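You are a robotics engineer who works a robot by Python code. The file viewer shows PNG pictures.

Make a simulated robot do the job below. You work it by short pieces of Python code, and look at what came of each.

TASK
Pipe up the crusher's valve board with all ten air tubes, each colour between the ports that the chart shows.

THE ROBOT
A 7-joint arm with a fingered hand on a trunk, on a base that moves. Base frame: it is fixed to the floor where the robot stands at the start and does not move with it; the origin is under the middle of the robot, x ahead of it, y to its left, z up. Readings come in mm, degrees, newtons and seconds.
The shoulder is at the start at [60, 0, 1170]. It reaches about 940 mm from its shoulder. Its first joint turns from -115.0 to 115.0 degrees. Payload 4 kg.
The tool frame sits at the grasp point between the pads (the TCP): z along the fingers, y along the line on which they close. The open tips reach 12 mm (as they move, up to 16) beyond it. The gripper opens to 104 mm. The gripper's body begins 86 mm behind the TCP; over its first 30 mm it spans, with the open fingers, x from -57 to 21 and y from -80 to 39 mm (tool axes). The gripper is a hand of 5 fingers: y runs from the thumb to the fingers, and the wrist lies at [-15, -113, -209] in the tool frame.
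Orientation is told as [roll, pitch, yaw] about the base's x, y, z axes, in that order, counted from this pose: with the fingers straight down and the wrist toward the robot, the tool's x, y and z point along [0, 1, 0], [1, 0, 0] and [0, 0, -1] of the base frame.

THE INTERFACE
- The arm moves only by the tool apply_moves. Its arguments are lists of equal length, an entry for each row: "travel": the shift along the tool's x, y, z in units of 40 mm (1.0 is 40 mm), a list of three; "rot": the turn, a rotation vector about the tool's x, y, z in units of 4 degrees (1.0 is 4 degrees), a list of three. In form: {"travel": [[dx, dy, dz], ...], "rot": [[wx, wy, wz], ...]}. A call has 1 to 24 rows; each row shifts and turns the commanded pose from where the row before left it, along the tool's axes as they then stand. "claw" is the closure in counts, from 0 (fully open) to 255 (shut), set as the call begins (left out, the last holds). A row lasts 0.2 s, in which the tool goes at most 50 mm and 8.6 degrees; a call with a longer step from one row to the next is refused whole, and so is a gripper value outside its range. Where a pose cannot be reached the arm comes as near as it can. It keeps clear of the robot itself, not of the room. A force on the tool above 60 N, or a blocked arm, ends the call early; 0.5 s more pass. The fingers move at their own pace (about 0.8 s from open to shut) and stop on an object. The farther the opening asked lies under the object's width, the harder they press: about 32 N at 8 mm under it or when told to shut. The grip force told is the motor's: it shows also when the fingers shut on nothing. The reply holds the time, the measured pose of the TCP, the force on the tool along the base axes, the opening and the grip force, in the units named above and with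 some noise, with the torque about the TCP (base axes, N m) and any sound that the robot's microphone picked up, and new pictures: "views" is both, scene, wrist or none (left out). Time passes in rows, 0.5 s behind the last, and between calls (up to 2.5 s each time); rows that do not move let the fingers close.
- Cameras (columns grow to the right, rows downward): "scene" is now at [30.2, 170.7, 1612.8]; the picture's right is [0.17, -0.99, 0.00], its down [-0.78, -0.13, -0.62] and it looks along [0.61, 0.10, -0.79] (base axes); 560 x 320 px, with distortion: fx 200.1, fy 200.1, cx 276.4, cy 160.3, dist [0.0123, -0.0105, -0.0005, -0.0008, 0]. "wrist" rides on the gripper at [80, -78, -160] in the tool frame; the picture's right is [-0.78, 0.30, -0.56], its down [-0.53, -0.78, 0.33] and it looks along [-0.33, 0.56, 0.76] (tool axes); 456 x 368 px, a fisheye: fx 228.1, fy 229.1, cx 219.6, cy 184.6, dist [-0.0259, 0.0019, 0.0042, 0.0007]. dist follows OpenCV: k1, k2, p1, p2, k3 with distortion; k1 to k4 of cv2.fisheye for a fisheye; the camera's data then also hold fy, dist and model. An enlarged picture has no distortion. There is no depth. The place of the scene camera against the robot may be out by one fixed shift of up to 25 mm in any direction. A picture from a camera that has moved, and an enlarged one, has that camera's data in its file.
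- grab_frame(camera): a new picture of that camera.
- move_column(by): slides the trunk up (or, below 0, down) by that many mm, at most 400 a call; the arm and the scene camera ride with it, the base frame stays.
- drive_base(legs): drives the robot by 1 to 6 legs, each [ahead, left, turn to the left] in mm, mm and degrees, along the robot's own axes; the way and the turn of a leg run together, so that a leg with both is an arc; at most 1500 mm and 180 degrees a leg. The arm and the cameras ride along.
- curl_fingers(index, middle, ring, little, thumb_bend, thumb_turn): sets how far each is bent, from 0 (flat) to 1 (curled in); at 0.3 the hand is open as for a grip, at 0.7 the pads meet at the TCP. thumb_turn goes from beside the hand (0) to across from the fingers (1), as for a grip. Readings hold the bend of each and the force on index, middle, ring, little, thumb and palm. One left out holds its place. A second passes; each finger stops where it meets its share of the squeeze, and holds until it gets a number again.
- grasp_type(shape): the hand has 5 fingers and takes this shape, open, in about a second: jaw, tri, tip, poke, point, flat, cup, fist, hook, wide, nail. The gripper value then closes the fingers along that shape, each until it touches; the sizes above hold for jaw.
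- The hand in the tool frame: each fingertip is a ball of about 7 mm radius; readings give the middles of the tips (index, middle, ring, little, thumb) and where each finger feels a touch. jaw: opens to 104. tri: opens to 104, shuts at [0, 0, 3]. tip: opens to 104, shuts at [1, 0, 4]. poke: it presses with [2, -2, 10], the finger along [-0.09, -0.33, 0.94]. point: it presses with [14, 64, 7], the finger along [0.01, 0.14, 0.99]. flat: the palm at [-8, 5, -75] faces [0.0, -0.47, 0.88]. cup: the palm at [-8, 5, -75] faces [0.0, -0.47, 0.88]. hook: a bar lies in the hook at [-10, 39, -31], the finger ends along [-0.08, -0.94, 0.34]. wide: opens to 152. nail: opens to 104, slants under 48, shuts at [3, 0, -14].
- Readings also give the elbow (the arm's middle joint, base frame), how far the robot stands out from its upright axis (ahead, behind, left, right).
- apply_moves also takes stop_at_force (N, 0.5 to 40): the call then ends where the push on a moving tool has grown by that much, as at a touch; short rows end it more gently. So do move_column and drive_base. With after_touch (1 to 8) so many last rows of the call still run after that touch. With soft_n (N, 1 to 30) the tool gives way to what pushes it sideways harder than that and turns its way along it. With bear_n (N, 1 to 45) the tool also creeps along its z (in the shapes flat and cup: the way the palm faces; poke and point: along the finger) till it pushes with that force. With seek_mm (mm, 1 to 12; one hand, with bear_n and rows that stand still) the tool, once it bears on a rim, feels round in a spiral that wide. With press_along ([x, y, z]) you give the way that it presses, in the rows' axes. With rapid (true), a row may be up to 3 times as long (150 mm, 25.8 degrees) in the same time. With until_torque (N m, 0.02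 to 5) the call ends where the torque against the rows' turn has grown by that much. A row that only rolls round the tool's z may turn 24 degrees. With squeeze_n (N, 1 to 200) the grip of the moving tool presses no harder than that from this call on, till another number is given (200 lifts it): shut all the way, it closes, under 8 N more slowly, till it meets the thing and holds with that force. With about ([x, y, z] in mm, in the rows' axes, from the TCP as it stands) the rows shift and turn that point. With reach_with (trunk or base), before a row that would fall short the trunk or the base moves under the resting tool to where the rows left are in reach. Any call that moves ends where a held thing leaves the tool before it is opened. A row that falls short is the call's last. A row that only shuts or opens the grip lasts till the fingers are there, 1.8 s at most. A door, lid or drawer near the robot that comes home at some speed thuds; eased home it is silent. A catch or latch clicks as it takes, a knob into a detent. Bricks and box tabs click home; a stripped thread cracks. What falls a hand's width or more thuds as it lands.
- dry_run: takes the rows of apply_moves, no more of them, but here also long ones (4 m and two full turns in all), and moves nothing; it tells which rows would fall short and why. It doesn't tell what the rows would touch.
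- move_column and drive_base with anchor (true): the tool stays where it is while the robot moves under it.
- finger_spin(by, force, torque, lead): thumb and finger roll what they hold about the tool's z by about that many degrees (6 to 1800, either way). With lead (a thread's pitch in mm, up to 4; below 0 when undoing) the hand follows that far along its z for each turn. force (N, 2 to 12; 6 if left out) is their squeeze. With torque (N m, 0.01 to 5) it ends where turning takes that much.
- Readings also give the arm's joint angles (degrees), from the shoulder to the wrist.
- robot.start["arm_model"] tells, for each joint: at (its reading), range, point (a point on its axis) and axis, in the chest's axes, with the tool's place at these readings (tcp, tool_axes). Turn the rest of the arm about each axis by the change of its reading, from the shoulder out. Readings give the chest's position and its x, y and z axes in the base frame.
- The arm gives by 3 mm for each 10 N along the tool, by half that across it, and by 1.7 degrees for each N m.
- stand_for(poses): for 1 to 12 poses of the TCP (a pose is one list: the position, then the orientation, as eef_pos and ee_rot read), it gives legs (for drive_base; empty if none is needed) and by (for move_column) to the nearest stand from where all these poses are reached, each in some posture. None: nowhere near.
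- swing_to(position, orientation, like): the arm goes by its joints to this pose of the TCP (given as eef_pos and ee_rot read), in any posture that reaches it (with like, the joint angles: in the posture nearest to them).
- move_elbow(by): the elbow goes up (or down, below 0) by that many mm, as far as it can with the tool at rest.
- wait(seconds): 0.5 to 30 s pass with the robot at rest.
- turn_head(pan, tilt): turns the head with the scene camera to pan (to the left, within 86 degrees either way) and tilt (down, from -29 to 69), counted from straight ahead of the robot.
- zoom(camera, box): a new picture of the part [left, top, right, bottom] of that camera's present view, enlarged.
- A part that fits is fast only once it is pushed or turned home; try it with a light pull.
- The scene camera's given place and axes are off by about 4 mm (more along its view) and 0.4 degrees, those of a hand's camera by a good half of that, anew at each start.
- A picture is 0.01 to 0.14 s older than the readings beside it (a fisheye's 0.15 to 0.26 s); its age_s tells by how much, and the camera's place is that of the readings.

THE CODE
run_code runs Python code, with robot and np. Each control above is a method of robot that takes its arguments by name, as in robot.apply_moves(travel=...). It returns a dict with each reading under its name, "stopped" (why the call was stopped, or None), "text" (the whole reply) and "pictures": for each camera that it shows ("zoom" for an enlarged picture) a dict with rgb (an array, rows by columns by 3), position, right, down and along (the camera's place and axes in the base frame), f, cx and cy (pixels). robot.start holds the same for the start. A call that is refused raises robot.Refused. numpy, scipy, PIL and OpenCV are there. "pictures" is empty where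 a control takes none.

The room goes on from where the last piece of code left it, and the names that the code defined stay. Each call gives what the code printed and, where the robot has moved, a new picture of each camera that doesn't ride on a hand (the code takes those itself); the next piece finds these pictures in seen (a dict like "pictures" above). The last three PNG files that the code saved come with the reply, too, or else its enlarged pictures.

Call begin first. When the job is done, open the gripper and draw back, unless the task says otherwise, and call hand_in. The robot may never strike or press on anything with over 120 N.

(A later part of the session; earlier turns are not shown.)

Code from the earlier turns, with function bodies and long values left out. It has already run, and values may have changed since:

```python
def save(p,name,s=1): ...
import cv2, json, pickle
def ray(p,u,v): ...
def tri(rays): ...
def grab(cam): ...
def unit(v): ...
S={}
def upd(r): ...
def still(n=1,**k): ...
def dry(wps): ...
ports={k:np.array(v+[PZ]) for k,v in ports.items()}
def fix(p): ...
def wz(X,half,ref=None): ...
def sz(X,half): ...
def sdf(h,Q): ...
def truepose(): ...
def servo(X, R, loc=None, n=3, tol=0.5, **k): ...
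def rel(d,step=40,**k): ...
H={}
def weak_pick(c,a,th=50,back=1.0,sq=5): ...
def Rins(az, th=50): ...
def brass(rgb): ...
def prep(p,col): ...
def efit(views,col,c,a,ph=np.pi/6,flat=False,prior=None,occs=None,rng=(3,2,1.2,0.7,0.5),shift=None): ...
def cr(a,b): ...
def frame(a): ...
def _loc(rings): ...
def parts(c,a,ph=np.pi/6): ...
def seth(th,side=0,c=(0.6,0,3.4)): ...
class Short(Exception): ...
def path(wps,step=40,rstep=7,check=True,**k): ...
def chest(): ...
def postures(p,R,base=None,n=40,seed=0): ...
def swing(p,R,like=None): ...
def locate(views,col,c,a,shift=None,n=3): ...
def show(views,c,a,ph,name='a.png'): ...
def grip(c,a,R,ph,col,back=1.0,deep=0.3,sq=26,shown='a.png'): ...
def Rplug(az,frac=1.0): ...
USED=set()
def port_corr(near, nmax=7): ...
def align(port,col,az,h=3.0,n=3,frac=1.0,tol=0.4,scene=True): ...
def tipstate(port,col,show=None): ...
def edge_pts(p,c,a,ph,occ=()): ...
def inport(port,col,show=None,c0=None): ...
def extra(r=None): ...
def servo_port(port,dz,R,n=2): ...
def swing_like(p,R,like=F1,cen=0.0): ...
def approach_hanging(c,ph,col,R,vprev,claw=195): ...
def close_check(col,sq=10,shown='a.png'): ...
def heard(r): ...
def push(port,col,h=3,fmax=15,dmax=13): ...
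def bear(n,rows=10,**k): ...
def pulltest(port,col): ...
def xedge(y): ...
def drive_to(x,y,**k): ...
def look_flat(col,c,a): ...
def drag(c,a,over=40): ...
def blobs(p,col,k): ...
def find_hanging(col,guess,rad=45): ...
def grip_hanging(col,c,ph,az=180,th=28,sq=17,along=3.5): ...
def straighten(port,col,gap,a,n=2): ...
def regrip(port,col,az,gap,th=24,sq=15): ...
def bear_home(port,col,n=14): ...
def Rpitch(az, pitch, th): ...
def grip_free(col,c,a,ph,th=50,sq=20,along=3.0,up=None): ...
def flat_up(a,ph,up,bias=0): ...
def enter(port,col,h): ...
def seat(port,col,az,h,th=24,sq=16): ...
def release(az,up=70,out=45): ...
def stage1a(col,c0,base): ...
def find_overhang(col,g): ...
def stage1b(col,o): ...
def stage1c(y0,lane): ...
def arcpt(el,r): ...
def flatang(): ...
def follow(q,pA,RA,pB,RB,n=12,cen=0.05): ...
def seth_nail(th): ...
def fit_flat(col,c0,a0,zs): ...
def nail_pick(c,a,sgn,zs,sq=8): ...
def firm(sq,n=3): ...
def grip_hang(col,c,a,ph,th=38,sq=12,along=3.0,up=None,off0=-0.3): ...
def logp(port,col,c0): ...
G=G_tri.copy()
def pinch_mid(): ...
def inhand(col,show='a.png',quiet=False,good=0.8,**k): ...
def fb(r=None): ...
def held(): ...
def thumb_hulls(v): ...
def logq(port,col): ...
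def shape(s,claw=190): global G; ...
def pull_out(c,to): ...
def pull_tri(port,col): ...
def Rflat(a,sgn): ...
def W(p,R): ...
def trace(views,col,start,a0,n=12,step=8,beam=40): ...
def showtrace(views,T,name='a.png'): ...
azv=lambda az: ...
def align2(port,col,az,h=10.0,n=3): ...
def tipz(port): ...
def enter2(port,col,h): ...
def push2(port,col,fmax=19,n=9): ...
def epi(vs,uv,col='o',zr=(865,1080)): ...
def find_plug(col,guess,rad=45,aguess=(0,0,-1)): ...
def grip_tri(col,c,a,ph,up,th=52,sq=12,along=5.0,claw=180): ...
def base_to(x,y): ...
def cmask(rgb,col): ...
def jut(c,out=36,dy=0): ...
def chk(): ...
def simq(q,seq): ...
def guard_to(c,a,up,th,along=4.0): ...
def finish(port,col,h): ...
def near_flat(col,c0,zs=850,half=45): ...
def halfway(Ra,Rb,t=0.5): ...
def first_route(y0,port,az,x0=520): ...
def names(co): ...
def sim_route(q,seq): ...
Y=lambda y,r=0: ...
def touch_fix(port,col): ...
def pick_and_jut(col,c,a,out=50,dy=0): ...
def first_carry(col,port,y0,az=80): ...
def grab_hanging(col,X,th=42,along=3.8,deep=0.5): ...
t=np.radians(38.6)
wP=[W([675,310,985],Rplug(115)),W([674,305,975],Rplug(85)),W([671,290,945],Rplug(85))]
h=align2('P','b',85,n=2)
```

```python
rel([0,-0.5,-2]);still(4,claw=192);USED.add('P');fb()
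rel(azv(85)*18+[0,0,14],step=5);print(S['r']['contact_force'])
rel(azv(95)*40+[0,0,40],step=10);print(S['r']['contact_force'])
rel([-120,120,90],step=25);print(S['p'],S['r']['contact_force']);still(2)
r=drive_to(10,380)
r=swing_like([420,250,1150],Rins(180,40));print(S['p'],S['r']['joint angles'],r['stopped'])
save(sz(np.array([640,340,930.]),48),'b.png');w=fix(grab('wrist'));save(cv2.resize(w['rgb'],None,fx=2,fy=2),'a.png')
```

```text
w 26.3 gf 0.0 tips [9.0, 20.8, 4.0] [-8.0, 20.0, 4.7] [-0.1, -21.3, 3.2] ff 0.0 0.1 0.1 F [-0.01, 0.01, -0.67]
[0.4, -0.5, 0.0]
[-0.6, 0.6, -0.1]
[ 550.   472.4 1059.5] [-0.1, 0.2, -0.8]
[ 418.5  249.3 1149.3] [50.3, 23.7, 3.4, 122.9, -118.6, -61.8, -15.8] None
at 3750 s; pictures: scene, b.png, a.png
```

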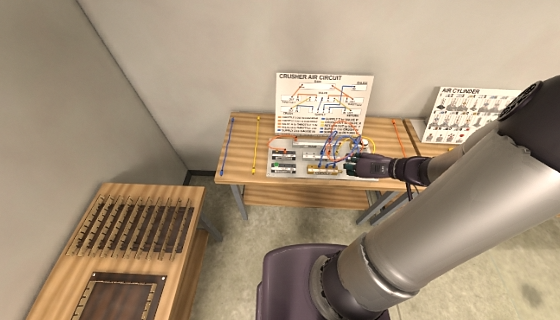

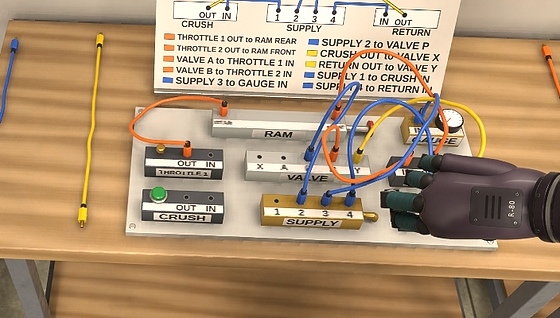

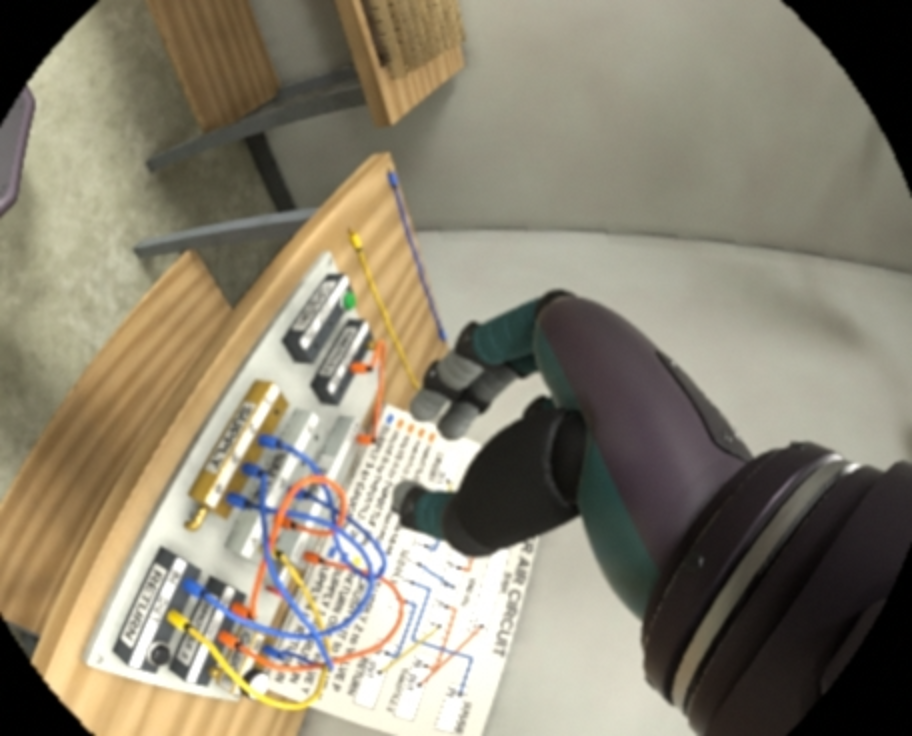

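```python
r=drive_to(10,-40);shape('nail',190)
path([([530,-171,1020],Y(90)),([550,-171,945],Y(90))],step=30);still(2);print(S['r']['joint angles'],chest()[0])
c0=near_flat('o',np.array([563,-171,856.]));print(c0)
c,a,q_=fit_flat('o',c0,np.array([-1,0,0.]),850)
if q_>0.7:
    c,a,ph=pick_and_jut('o',c,a,50,10);print(xedge(c[1])-c[0],S['r']['joint angles'])
```

```text
[23.3, 68.1, -4.2, 71.3, -138.9, -65.7, 38.4] [   9.1  -44.5 1290.2]
[ 568.01 -171.34  856.  ]
flat plug [ 567.14 -171.23  856.  ] [-1.    0.09 -0.  ] [0.9468410611152649]
flat plug [ 567.03 -172.14  856.  ] [-1.    0.09 -0.  ] [0.9425524473190308]
[0.98 0.24 6.59] [-0.43, -1.0, 0.29]
  w 23.5 gf 0.0 tips [1.9, 19.4, -14.7]  [2.1, -20.2, -15.6] ff 2.7 0.0 0.6 F [-0.11, 0.07, 1.23]
[0.56 0.68 0.75]
  w 9.9 gf 4.8 tips [2.9, 11.0, -13.9]  [2.5, -13.0, -14.7] ff 7.6 0.0 5.1 F [0.1, 0.19, 2.89]
  w 7.9 gf 5.2 tips [3.4, 10.2, -14.3]  [3.4, -12.7, -15.4] ff 3.4 0.0 3.6 F [-0.3, 0.0, -0.4]
  w 6.6 gf 8.7 tips [4.6, 9.2, -14.4]  [2.9, -13.4, -15.3] ff 6.5 0.0 6.7 F [0.08, 0.04, -0.24]
True [ 571.8 -170.8  857.1]
plug about [ 568.89 -171.62  871.38]
  w 6.6 gf 8.0 tips [4.6, 9.2, -14.4]  [2.9, -13.4, -15.3] ff 6.5 0.0 6.8 F [-0.1, -0.1, -0.5]
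  w 6.8 gf 7.9 tips [2.3, 9.7, -14.0]  [2.9, -13.4, -15.3] ff 6.6 0.0 7.1 F [0.12, -0.04, 0.0]
[ 441.63 -162.14  848.  ]
plug c [ 441.67 -163.77  840.74] a [-0.95  0.08 -0.3 ] q [1.   0.81] shift [ 0.    0.   -0.67  0.81]
49.90228109070341 [22.8, 65.1, -6.5, 79.8, -142.9, -67.7, 41.7]
at 3784 s; pictures: scene, a.png, c.png
```

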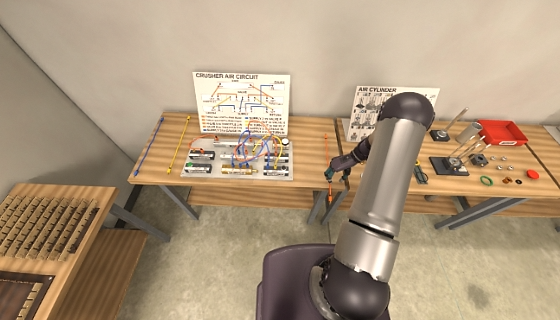

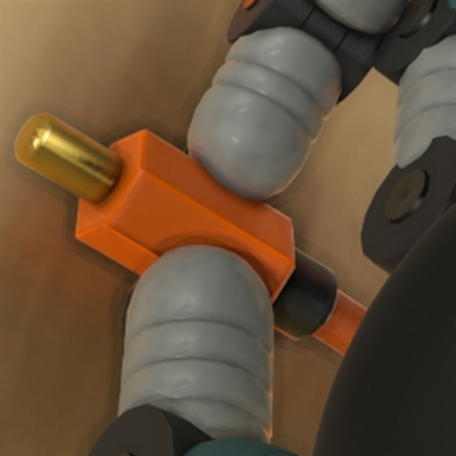

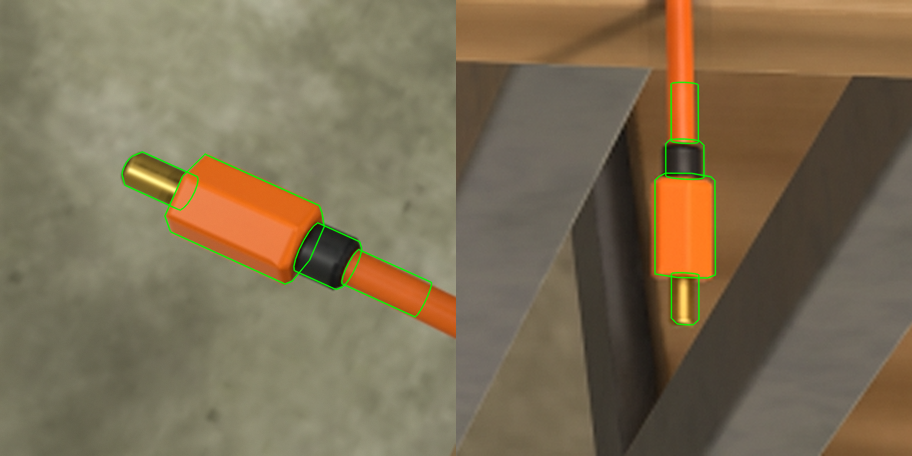

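```python
r=base_to(10,30)
ok=grip_tri('o',c,a,ph,up=[0,0,1],th=43,along=3.4,deep=1.0);print(ok,S['r']['joint angles'])
```

```text
rpy [29.55  0.   85.32]
  open: along 3.5 off -0.7 y 0.5 q 0.99 moved [-0.05 -0.22  0.11] F [0.26, 0.23, -0.07]
  w 6.3 gf 11.0 tips [7.7, 8.6, 4.2] [-9.2, 9.2, 3.7] [0.0, -12.0, 3.1] ff 3.5 5.5 9.0 F [0.03, -0.12, -0.06]
inhand c [ 1.62 -0.15  7.49] theta 42.2 side -2.6 along 4.4 off 1.1 world a [-0.95  0.03 -0.32] q 0.92
True [24.8, 92.6, -17.6, 48.5, -141.2, -86.7, 54.1]
at 3794 s; pictures: scene, b.png, c.png
```

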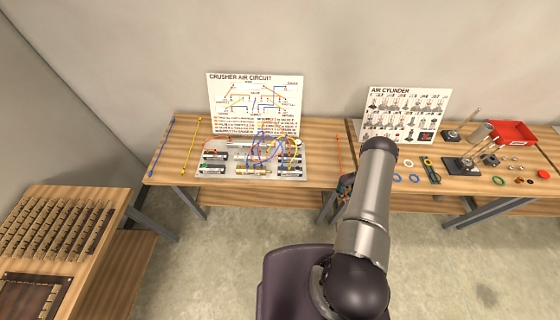

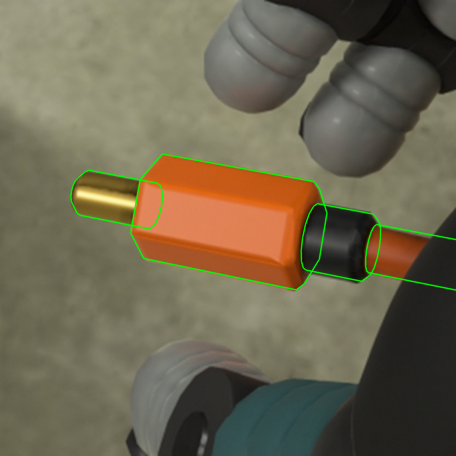

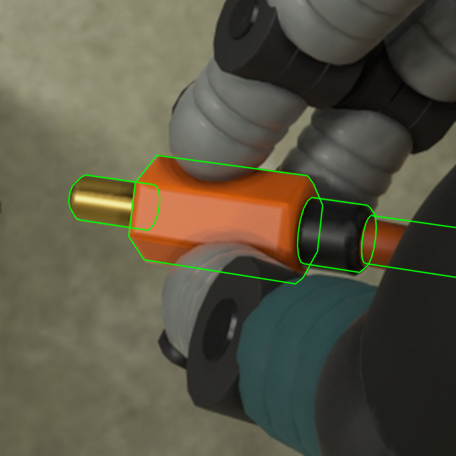

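```python
path([W([470,-145,880],Y(68,30)),W([498,-70,890],Y(28,32)),W([505,40,893],Y(5,32)),W([512,170,897],Y(0,32))],step=20,rstep=6);chk();print(S['r']['joint angles'])
r=base_to(20,400);chk();print(S['r']['joint angles'])
path([W([520,420,905],Y(0,30))],step=20);chk()
inhand('o','c.png',good=0.6);save(sz(np.array([560,250,880.]),48),'b.png');save(fix(grab('wrist')),'a.png')
Ru=Rplug(95,0.6);wI=[W([580,455,950],halfway(S['R'],Ru,0.5)),W([660,462,942],Ru),W([676,444,927],Ru)];print(dry(wI+[W(ports['T1in']+[0,0,15],Ru)])[:200])
```

```text
w 5.7 gf 8.3 tips [7.9, 7.7, 3.5] [-8.0, 9.2, 3.8] [-0.3, -12.6, 3.5] ff 2.9 5.7 7.1 F [-0.1, 0.6, -0.8]
[6.4, 68.5, 10.3, 111.1, -30.0, -41.4, 35.1]
  w 6.1 gf 9.0 tips [8.8, 7.9, 2.2] [-8.7, 7.9, 4.1] [-0.3, -12.6, 3.5] ff 2.0 5.8 7.2 F [0.4, -0.2, -0.4]
[41.1, 73.3, -8.3, 83.1, -96.9, -54.6, 77.0]
  w 6.4 gf 12.0 tips [6.5, 3.5, 1.4] [-10.1, 9.0, 3.9] [-2.3, -11.7, 3.3] ff 0.8 9.9 9.0 F [-0.8, -6.1, -0.8]
inhand c [-3.9  -4.23 -1.83] theta 20.2 side 20.3 along -5.8 off 0.2 world a [ 0.35  0.72 -0.6 ] q 0.82
every row is in reach
fingertips at the last pose, as now bent (base frame): [[677.0, 453.0, 907.0], [685.0, 437.0, 910.0], [686.0, 446.0, 981.0], [688.0, 437.0, 990.0], [663.0, 443.0, 912.0]]
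at 3814 s; pictures: scene, c.png, b.png, a.png
```

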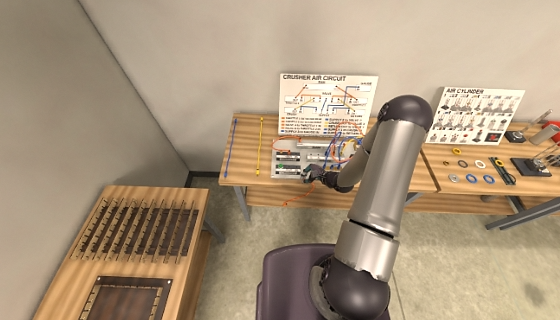

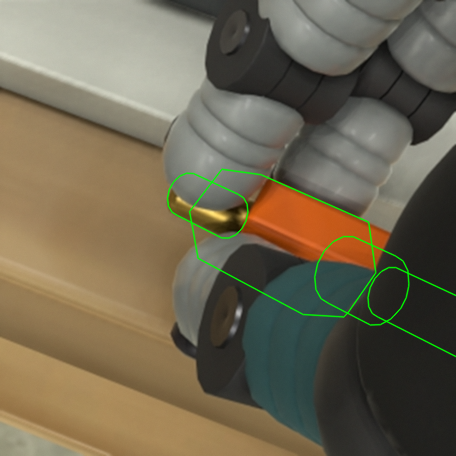

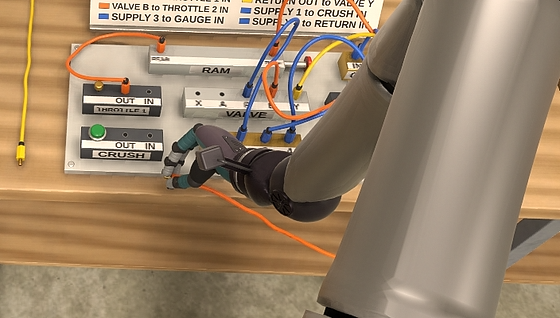

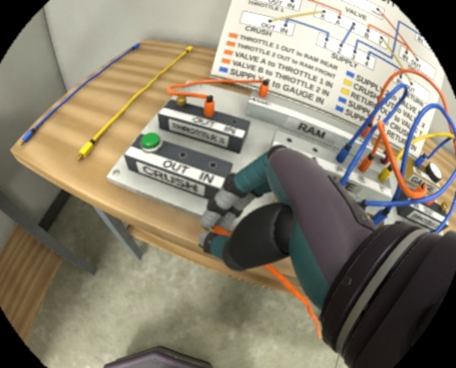

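```python
still(1);fb();save(sz(np.array([480,400,700.]),70),'b.png');w=fix(grab('wrist'));save(w,'a.png');save(wz(w['p']+w['R']@G,40,w),'c.png')
```

```text
w 5.6 gf 12.0 tips [6.3, 3.4, 1.9] [-8.4, 8.9, 4.5] [-0.8, -10.2, 2.7] ff 3.0 8.8 10.1 F [0.15, -0.08, -0.53]
at 3818 s; pictures: scene, b.png, a.png, c.png
```

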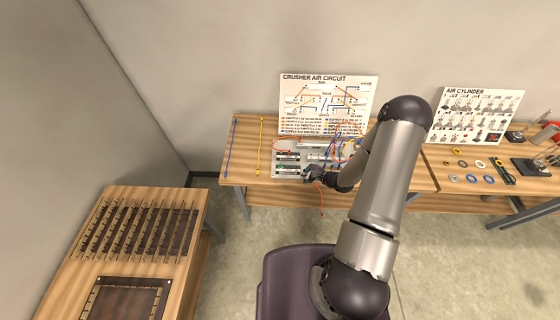

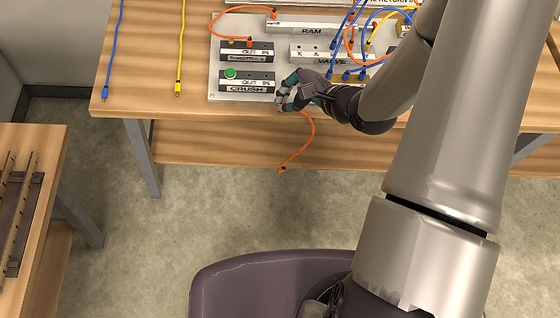

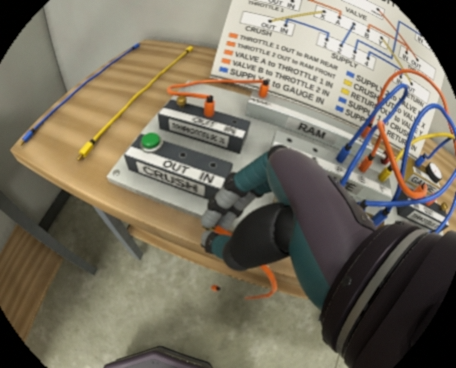

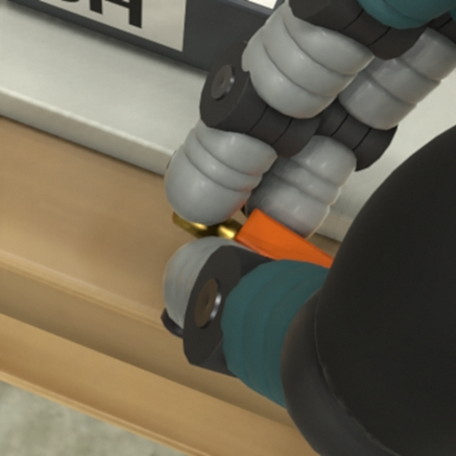

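```python
r=drive_to(40,545);chk()
wE=[W([535,700,895],Y(-15,30)),W([640,715,900],Y(-50,30)),W([800,720,885],Y(-62,30))]
try: path(wE,step=25,rstep=7)
except Short as ex:
    print(ex);path([W([535,700,895],Y(-15,30)),W([640,715,900],Y(-35,30)),W([760,720,885],Y(-40,30))],step=25,rstep=7)
fb();print(S['p'],S['r']['joint angles']);save(sz(np.array([640,700,860.]),48),'b.png');save(fix(grab('wrist')),'a.png')
```

```text
w 5.8 gf 12.2 tips [6.3, 3.4, 1.9] [-8.6, 7.9, 4.1] [-1.0, -11.5, 3.3] ff 3.2 9.5 11.1 F [-0.5, -0.1, 0.0]
  w 5.6 gf 11.3 tips [6.3, 3.4, 1.9] [-9.3, 8.9, 2.8] [-1.0, -11.5, 3.3] ff 1.1 9.8 10.4 F [0.0, -0.2, 0.4]
[798.1 720.9 889.3] [-14.6, 85.3, 14.7, 53.8, 86.9, -41.5, -19.9]
at 3828 s; pictures: scene, b.png, a.png
```

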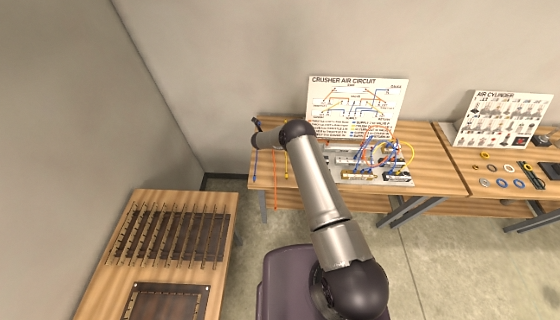

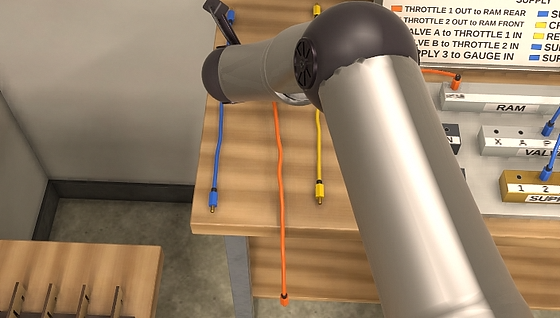

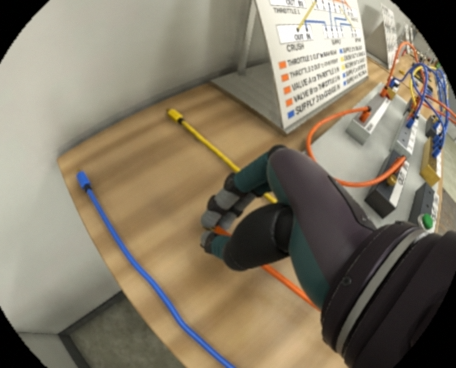

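```python
rel([32,0,-8],step=10);still(4,claw=180);rel([-5,0,50],step=12);rel([-120,0,70],step=30)
path([([560,700,1050],Y(0,0))],step=30)
r=swing_like([440,640,1080],Rins(180,40));print(S['r']['joint angles'])
path([([410,670,890],Rins(180,42))],step=25);still(4)
save(sz(np.array([620,350,900.]),62),'b.png')
c,a,ph=find_plug('o',[475,708,812],40,(-0.3,0,-1));print(xedge(c[1])-c[0])
```

```text
[34.1, 33.2, 29.3, 142.9, -56.9, -35.3, -57.8]
Traceback (most recent call last):
  File "code388", line 6, in <module>
    c,a,ph=find_plug('o',[475,708,812],40,(-0.3,0,-1));print(xedge(c[1])-c[0])
           ~~~~~~~~~^^^^^^^^^^^^^^^^^^^^^^^^^^^^^^^^^^
  File "code226", line 15, in find_plug
    save(np.hstack([v['rgb'],cv2.resize(s_['rgb'],(803,456))]),'a.png');raise Exception('not found %s'%(best,))
                                                                        ^^^^^^^^^^^^^^^^^^^^^^^^^^^^^^^^^^^^^^^
Exception: not found None
at 3844 s; pictures: scene, b.png, a.png
```

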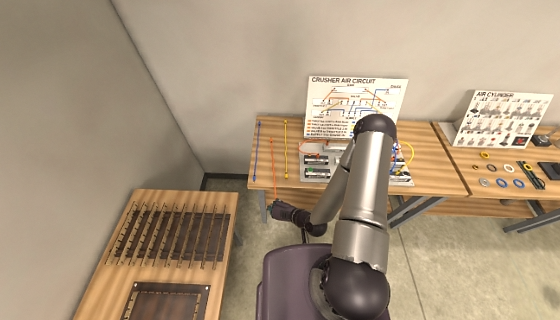

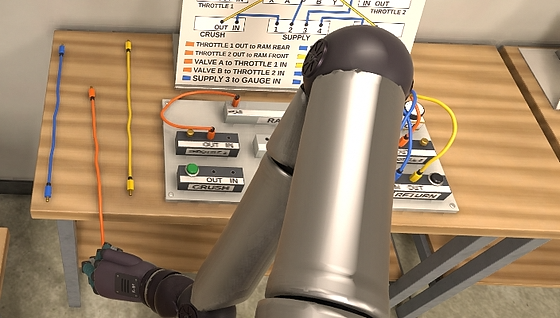

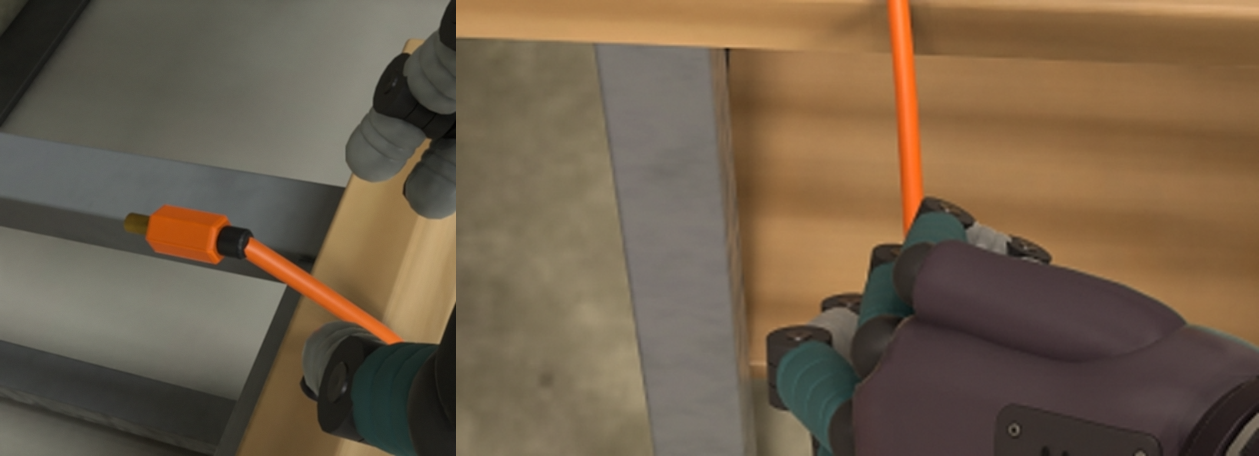

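```python
path([([405,640,860],Rins(180,42))],step=25,claw=180);still(4)
c,a,ph=find_plug('o',[465,700,795],30,(-0.1,0,-1));print(xedge(c[1])-c[0])
ok=grip_tri('o',c,a,ph,up=[-1,0,0],th=42,along=3.6,deep=0.6);print(ok,S['r']['joint angles'])
```

```text
plug c [460.02 691.36 807.87] a [-0.01 -0.   -1.  ] q [0.89 0.96] shift [-0.    0.   -0.46 -0.28]
65.75108397481347
rpy [-41.51   0.25  90.  ]
  open: along 2.8 off -1.1 y -1.6 q 0.94 moved [ 0.29 -1.69 -1.36] F [-0.71, -0.32, 0.03]
  w 6.5 gf 12.1 tips [8.9, 10.0, 4.0] [-8.0, 10.5, 3.8] [0.0, -11.0, 2.7] ff 5.2 5.8 10.8 F [0.03, 0.03, -0.1]
inhand c [1.64 1.46 7.15] theta 37.4 side -2.1 along 3.8 off 1.3 world a [ 0.07 -0.04 -1.  ] q 0.85
True [15.1, 88.1, 16.0, 114.4, -39.9, -55.0, -89.6]
at 3855 s; pictures: scene, b.png, c.png
```

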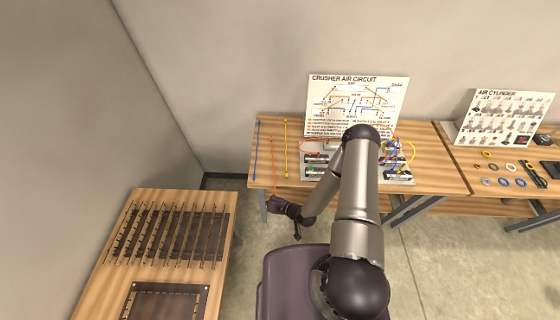

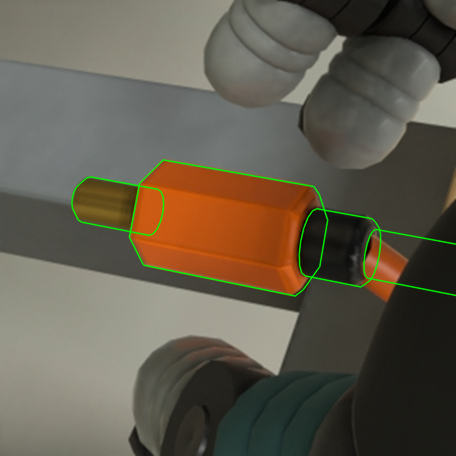

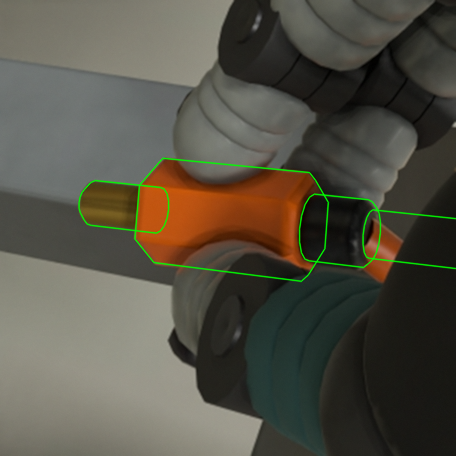

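```python
Rh=Y(-10,5)
wA=[W([465,692,890],Y(90,-15)),W([550,690,1040],Y(85,10)),W([600,680,1275],Y(50,10)),W([565,650,1275],Rh)]
wB=[W([490,610,1268],Rh),W([450,540,1200],Rh),W([440,440,1100],Rh),W([440,395,1010],Rh)]
Ru=Rins(88,35);wC=[W([510,385,995],halfway(Rh,Ru)),W([600,368,970],Ru),W([660,348,945],Ru),W([671,330,929],Ru)]
print(dry(wA+wB+wC+[W(ports['A']+[0,0,15],Ru)])[:200])
path(wA,step=20,rstep=5);chk();print(S['r']['joint angles'],S['r']['elbow'])
inhand('o','c.png',good=0.6)
```

```text
every row is in reach
fingertips at the last pose, as now bent (base frame): [[679.0, 331.0, 900.0], [680.0, 317.0, 910.0], [664.0, 343.0, 975.0], [663.0, 337.0, 986.0], [658.0, 325.0, 906.0]]
  w 5.9 gf 9.1 tips [9.0, 9.2, 4.6] [-9.3, 10.8, 4.7] [0.0, -11.0, 2.7] ff 3.2 4.0 6.7 F [0.0, 0.2, -1.7]
[25.2, 9.5, 43.2, 108.3, -34.4, 33.2, 51.2] [150.5, 522.9, 1632.1]
inhand c [1.45 0.84 6.9 ] theta 36.9 side -2.5 along 3.5 off 0.7 world a [ 0.08  0.66 -0.75] q 0.70
at 3864 s; pictures: scene, c.png
```

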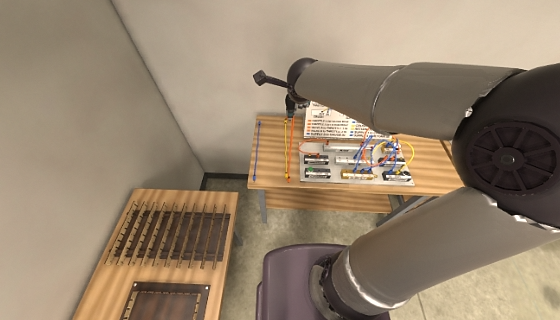

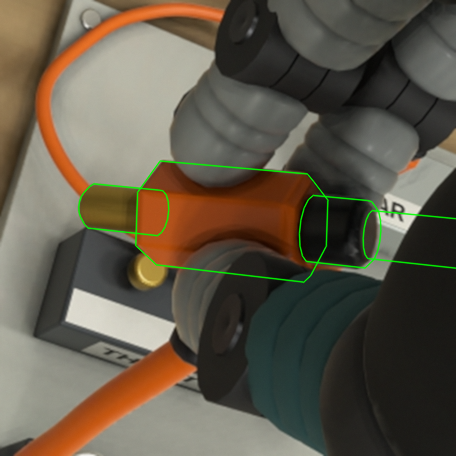

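```python
Ru=Rplug(88,0.7);wC=[W([510,385,995],halfway(Rh,Ru)),W([600,368,970],Ru),W([660,348,948],Ru),W([671,333,935],Ru)]
t=dry(wB+wC+[W(ports['A']+[0,0,15],Ru)]);print(t[:200])
if t.startswith('every'):
    path(wB,step=25,rstep=5);chk();print(S['r']['joint angles'])
    path(wC,step=14,rstep=4);chk();still(1);print(S['r']['joint angles'],S['r']['elbow'])
    inhand('o','c.png',good=0.6);save(sz(np.array([580,340,900.]),40),'b.png');save(fix(grab('wrist')),'a.png')
```

```text
every row is in reach
fingertips at the last pose, as now bent (base frame): [[678.0, 333.0, 899.0], [680.0, 319.0, 910.0], [663.0, 348.0, 975.0], [662.0, 342.0, 987.0], [658.0, 327.0, 905.0]]
  w 5.9 gf 8.1 tips [9.0, 9.2, 4.6] [-9.3, 10.8, 4.7] [0.0, -11.0, 2.7] ff 3.2 4.1 6.5 F [-0.1, 0.0, 0.2]
[30.4, 37.7, -6.9, 132.0, 132.8, 31.7, -153.4]
  w 5.8 gf 8.1 tips [9.0, 9.2, 4.6] [-9.1, 11.1, 4.6] [-1.2, -9.3, 3.3] ff 2.8 5.0 5.1 F [-0.7, 0.2, 0.6]
[-28.9, 91.3, -60.9, 88.8, 146.7, 19.5, -117.7] [401.8, 714.8, 1281.1]
inhand c [0.8  1.19 8.82] theta 37.3 side -6.8 along 4.6 off 2.0 world a [-0.09  0.01 -1.  ] q 0.78
at 3878 s; pictures: scene, c.png, b.png, a.png
```

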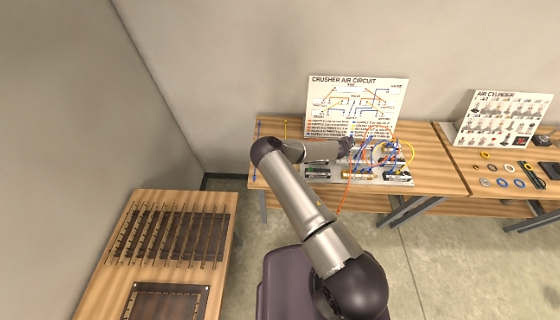

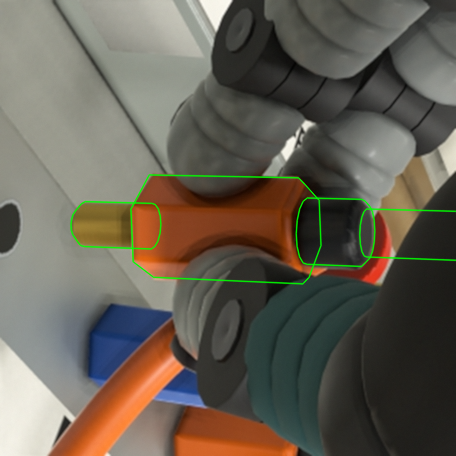

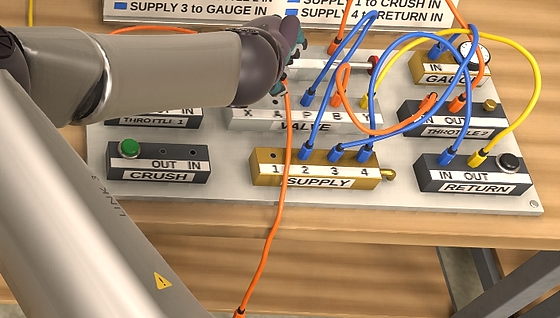

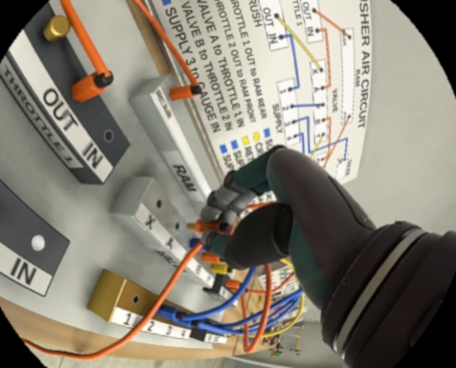

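```python
h=align2('A','o',88,n=2);print(h,S['r']['mean force']);fb()
if held() and abs(S['r']['mean force'][2])<2.0:
    ok=finish('A','o',h);print(ok)
```

```text
tip-port [-0.34  5.24 14.18] tilt 5.3 th 37.3 side -6.8 along 4.6 q 0.78 4 F [-0.07, 0.62, 0.23]
tip-port [-0.58  0.7  10.14] tilt 0.4 th 37.0 side -7.1 along 4.6 q 0.78 3 F [0.16, 0.47, 0.52]
final tip-port [-0.4   0.25  2.65] 3
2.651329111992709 [0.13, 0.36, -0.25]
  w 5.8 gf 8.2 tips [9.0, 9.2, 4.6] [-9.1, 11.1, 4.6] [-1.2, -9.3, 3.3] ff 2.9 5.1 5.6 F [0.13, 0.36, -0.25]
  depth -0.0 [-0.21 -0.25  0.37]
  depth 2.2 [-0.2   0.38  2.14]
  depth 3.3 [ 0.52 -0.39  4.3 ]
  gap 8.4 a [-0.   -0.05 -1.  ] q 0.75 F [0.65, -0.03, 4.05] G-axis [-0.68  1.42  3.74] []
  w 4.5 gf 11.9 tips [9.0, 8.0, 4.0] [-8.0, 11.7, 4.8] [-0.6, -8.7, 3.3] ff 4.6 7.8 9.2 F [0.65, -0.03, 4.05]
NOT ENTERED WELL
False
at 3888 s; pictures: scene, a.png, b.png
```

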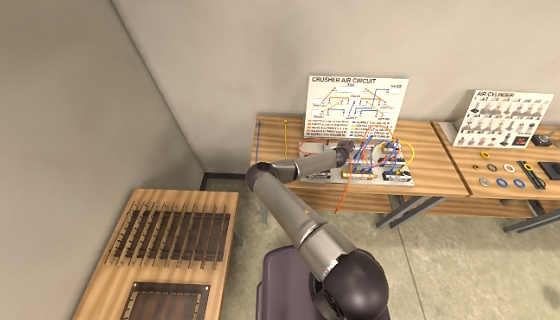

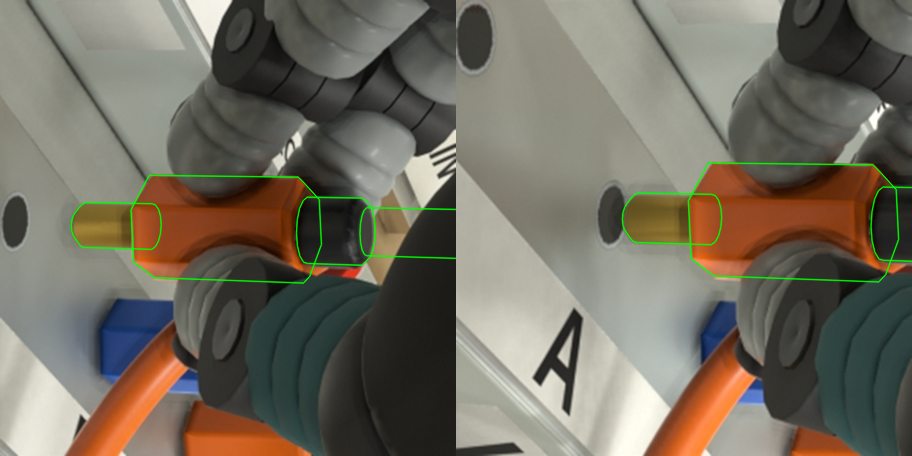

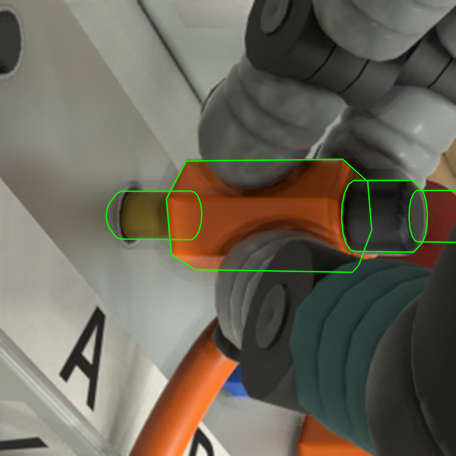

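```python
sn,gap=push2('A','o',n=11);print(sn,gap)
if sn:
    g=pull_tri('A','o');print(g,S['r']['mean force'])
```

```text
push [ 0.37 -0.66  4.55] []
  push [-0.23 -0.76  6.15] []
  push [ 0.97 -0.46  6.55] []
  push [ 2.27 -0.86  9.55] []
  push [-0.23  0.14 12.55] []
  push [ 0.07  0.64 11.05] ['heard: snap']
  gap 1.4 a [ 0.   -0.13 -0.99] q 0.71 F [0.76, 0.64, 10.2] G-axis [0.15 1.15 1.56] []
  w 4.5 gf 11.6 tips [10.0, 6.8, 3.1] [-8.0, 11.7, 4.8] [-3.5, -9.1, 2.1] ff 4.6 9.2 10.9 F [0.76, 0.64, 10.2]
True 1.3876978993222338
  gap 1.1 a [ 0.03 -0.07 -1.  ] q 0.76 F [-0.84, 1.06, -4.25] G-axis [0.14 1.64 3.99] []
1.0627648345184753 [-0.84, 1.06, -4.25]
at 3899 s; pictures: scene, c.png
```

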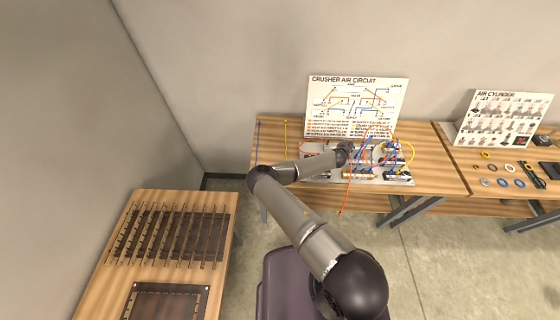

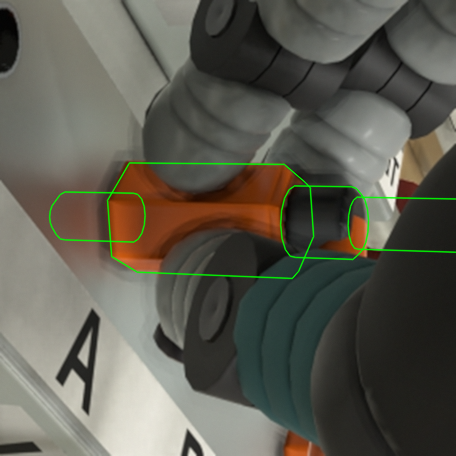

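```python
rel([0,0,-1.5]);still(4,claw=192);USED.add('A');fb()
rel(azv(88)*18+[0,0,14],step=5);print(S['r']['contact_force'])
rel(azv(90)*45+[0,0,40],step=10);print(S['r']['contact_force'])
rel([-150,60,120],step=25);print(S['p'],S['r']['contact_force'])
r=drive_to(10,480)
r=swing_like([410,300,1110],Rins(180,40));print(S['p'],S['r']['joint angles'],r['stopped'])
path([([380,290,1000],Rins(180,45))],step=35)
save(sz(np.array([600,340,900.]),45),'c.png')
r=upd(robot.move_column(by=-160));still(2)
w=fix(grab('wrist'));save(w,'a.png');s=sz(np.array([470,350,780.]),45);save(s,'b.png')
```

```text
w 24.4 gf 0.1 tips [10.1, 20.1, 4.2] [-9.1, 19.4, 4.9] [0.0, -20.6, 3.4] ff 0.0 0.1 0.0 F [-0.38, 0.45, -0.27]
[0.9, 1.0, 1.0]
[-0.2, 0.0, 0.2]
[ 521.   451.1 1084.7] [1.2, -0.6, -0.3]
[ 409.7  299.9 1109.7] [53.9, 32.2, 0.6, 117.9, -120.6, -63.7, -21.5] None
at 3921 s; pictures: scene, c.png, a.png, b.png
```

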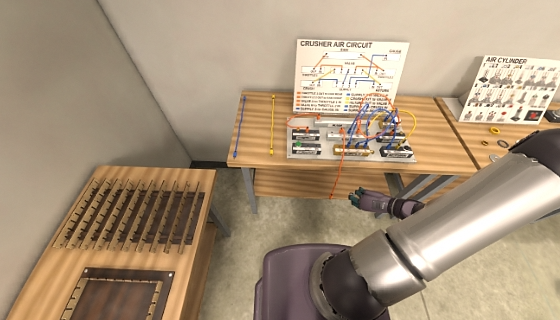

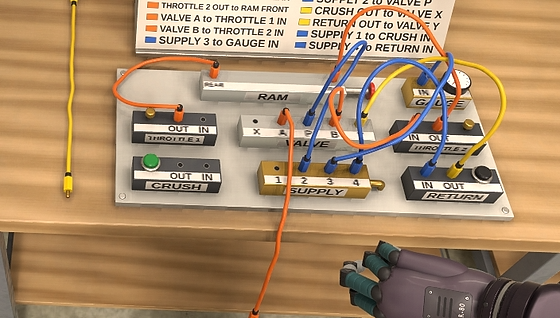

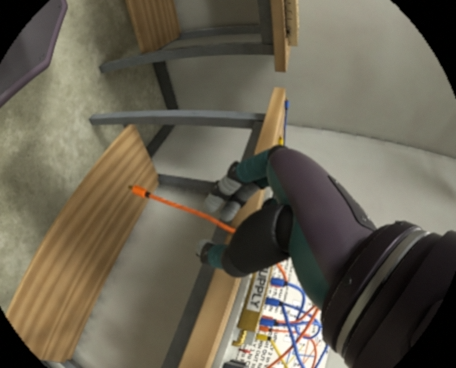

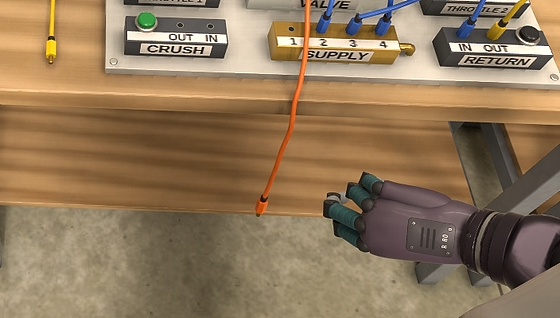

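```python
X,e=tri([ray(w,140,191),ray(s,261,207)]);print(X,e)
print(grab_hanging('o',X,th=48,along=3.8,deep=1.0))
```

```text
[451.04 353.31 679.42] [0.44753016766106923, 0.4475301676609569]
plug c [453.3  352.35 678.69] a [-0.25  0.05 -0.97] q [1.   0.67] shift [-0.    0.   -0.39 -0.05]
[453.3  352.35 678.69] [-0.25  0.05 -0.97] 58.9172926745855 [59.9, 63.3, 7.6, 115.9, -105.7, -49.4, -55.4]
rpy [-33.54  -2.82  90.  ]
  open: along 3.0 off 1.2 y -2.4 q 0.80 moved [-3.37 -2.92  1.45] F [0.12, -0.1, 0.23]
  open: along 5.0 off -3.2 y 2.3 q 0.03 moved [-1.06 -0.43 -0.37] F [-0.3, 0.15, 0.15]
PLUG NOT WHERE EXPECTED
False
at 3933 s; pictures: scene, c.png, b.png
```

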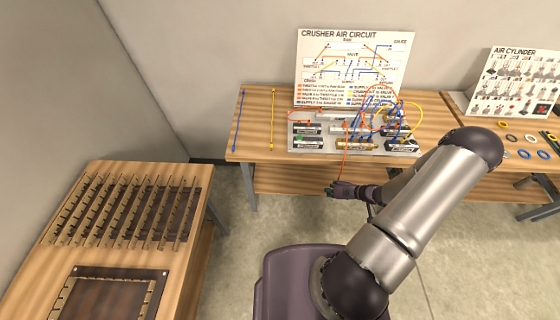

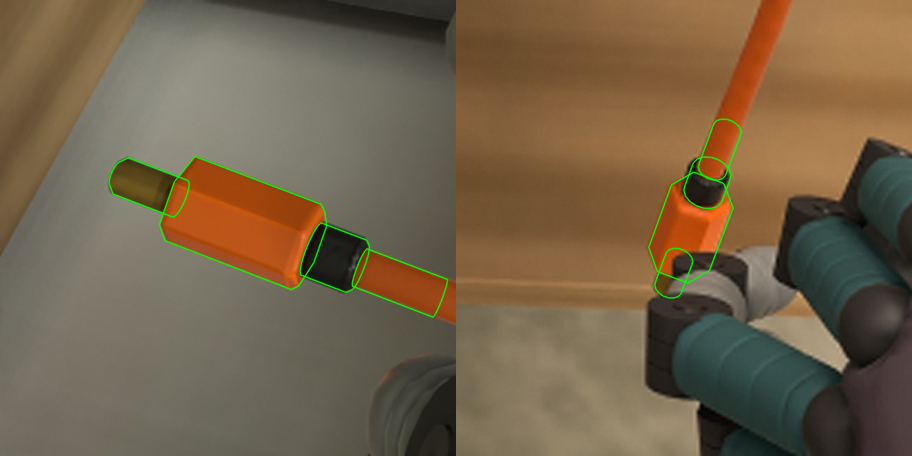

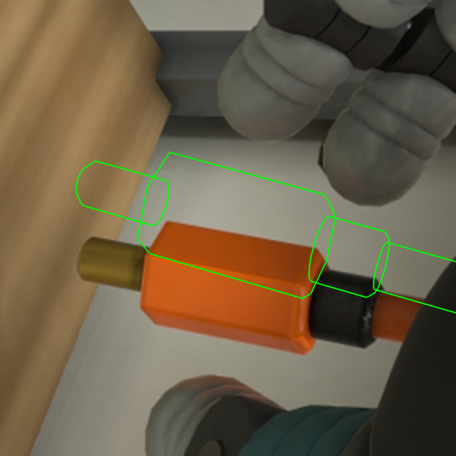

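```python
rel([-45,0,5],step=10);upd(robot.wait(seconds=2))
path([([395,X[1]-35,X[2]+55],Rins(180,45))],step=25,claw=180);upd(robot.wait(seconds=3))
c,a,ph=find_plug('o',X,25)
print(grip_tri('o',c,a,ph,up=[-1,0,0],th=55,along=3.4,deep=0.9))
```

```text
plug c [452.96 353.06 679.22] a [-0.25  0.05 -0.97] q [1.   0.89] shift [-0.    0.   -0.28  0.1 ]
rpy [-40.58  -3.06  90.  ]
  open: along 3.3 off -1.7 y -0.2 q 0.98 moved [-0.24  0.34 -0.08] F [-0.25, -0.39, 0.3]
  open: along 3.5 off -1.7 y -0.1 q 0.89 moved [-0.11  0.12 -0.5 ] F [0.8, -0.08, 0.37]
  open: along 3.3 off 0.2 y 0.6 q 0.93 moved [ 0.08 -0.03  0.15] F [-0.78, -0.65, 0.05]
  w 7.9 gf 8.3 tips [8.6, 11.1, 3.6] [-7.7, 12.4, 3.9] [0.3, -10.4, 2.6] ff 3.3 4.7 7.7 F [0.15, 0.01, 0.16]
inhand c [1.72 1.62 6.19] theta 52.0 side -0.8 along 2.9 off 1.6 world a [-0.2   0.03 -0.98] q 0.87
True
at 3951 s; pictures: scene, b.png, c.png
```

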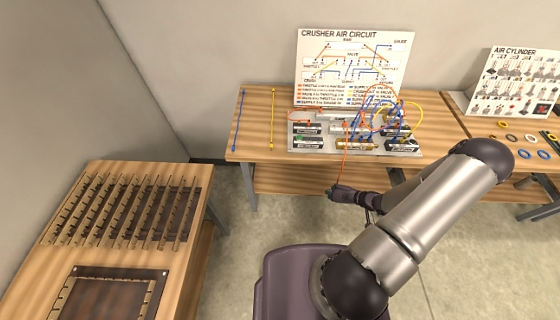

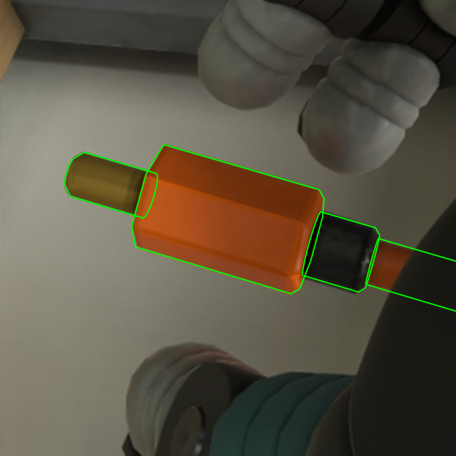

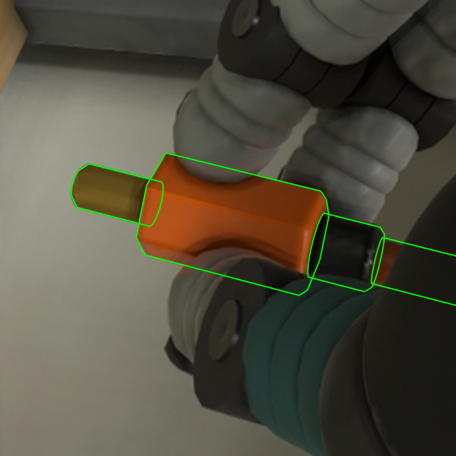

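```python
Ru=Rplug(184,0.5)
path([W([440,365,715],halfway(S['R'],Ru))],step=14,rstep=4);chk()
r=upd(robot.move_column(by=160));chk()
path([W([440,420,960],Ru),W([520,450,1000],Ru),W([640,445,980],Ru),W([674,441,940],Ru)],step=18);chk();still(1)
inhand('o','c.png',good=0.6);save(sz(np.array([650,380,950.]),45),'b.png');save(fix(grab('wrist')),'a.png');print(S['r']['joint angles'])
```

```text
w 7.9 gf 8.6 tips [8.6, 11.1, 3.6] [-8.1, 12.3, 2.8] [0.3, -10.4, 2.6] ff 3.2 4.5 7.6 F [-0.2, -0.8, -0.8]
  w 7.8 gf 7.9 tips [8.6, 11.1, 3.6] [-8.1, 12.3, 2.8] [1.1, -9.9, 3.2] ff 3.5 4.1 7.1 F [-0.5, -0.6, -0.2]
  w 6.9 gf 7.9 tips [8.6, 11.1, 3.6] [-9.5, 10.8, 3.9] [-0.3, -10.4, 3.2] ff 2.6 3.9 6.5 F [0.0, -0.2, -0.5]
inhand c [1.75 1.5  6.17] theta 49.2 side 0.2 along 3.4 off 0.6 world a [ 0.05  0.02 -1.  ] q 0.71
[35.3, 67.6, 21.9, 87.3, -101.6, -39.6, -31.0]
at 3960 s; pictures: scene, c.png, b.png, a.png
```

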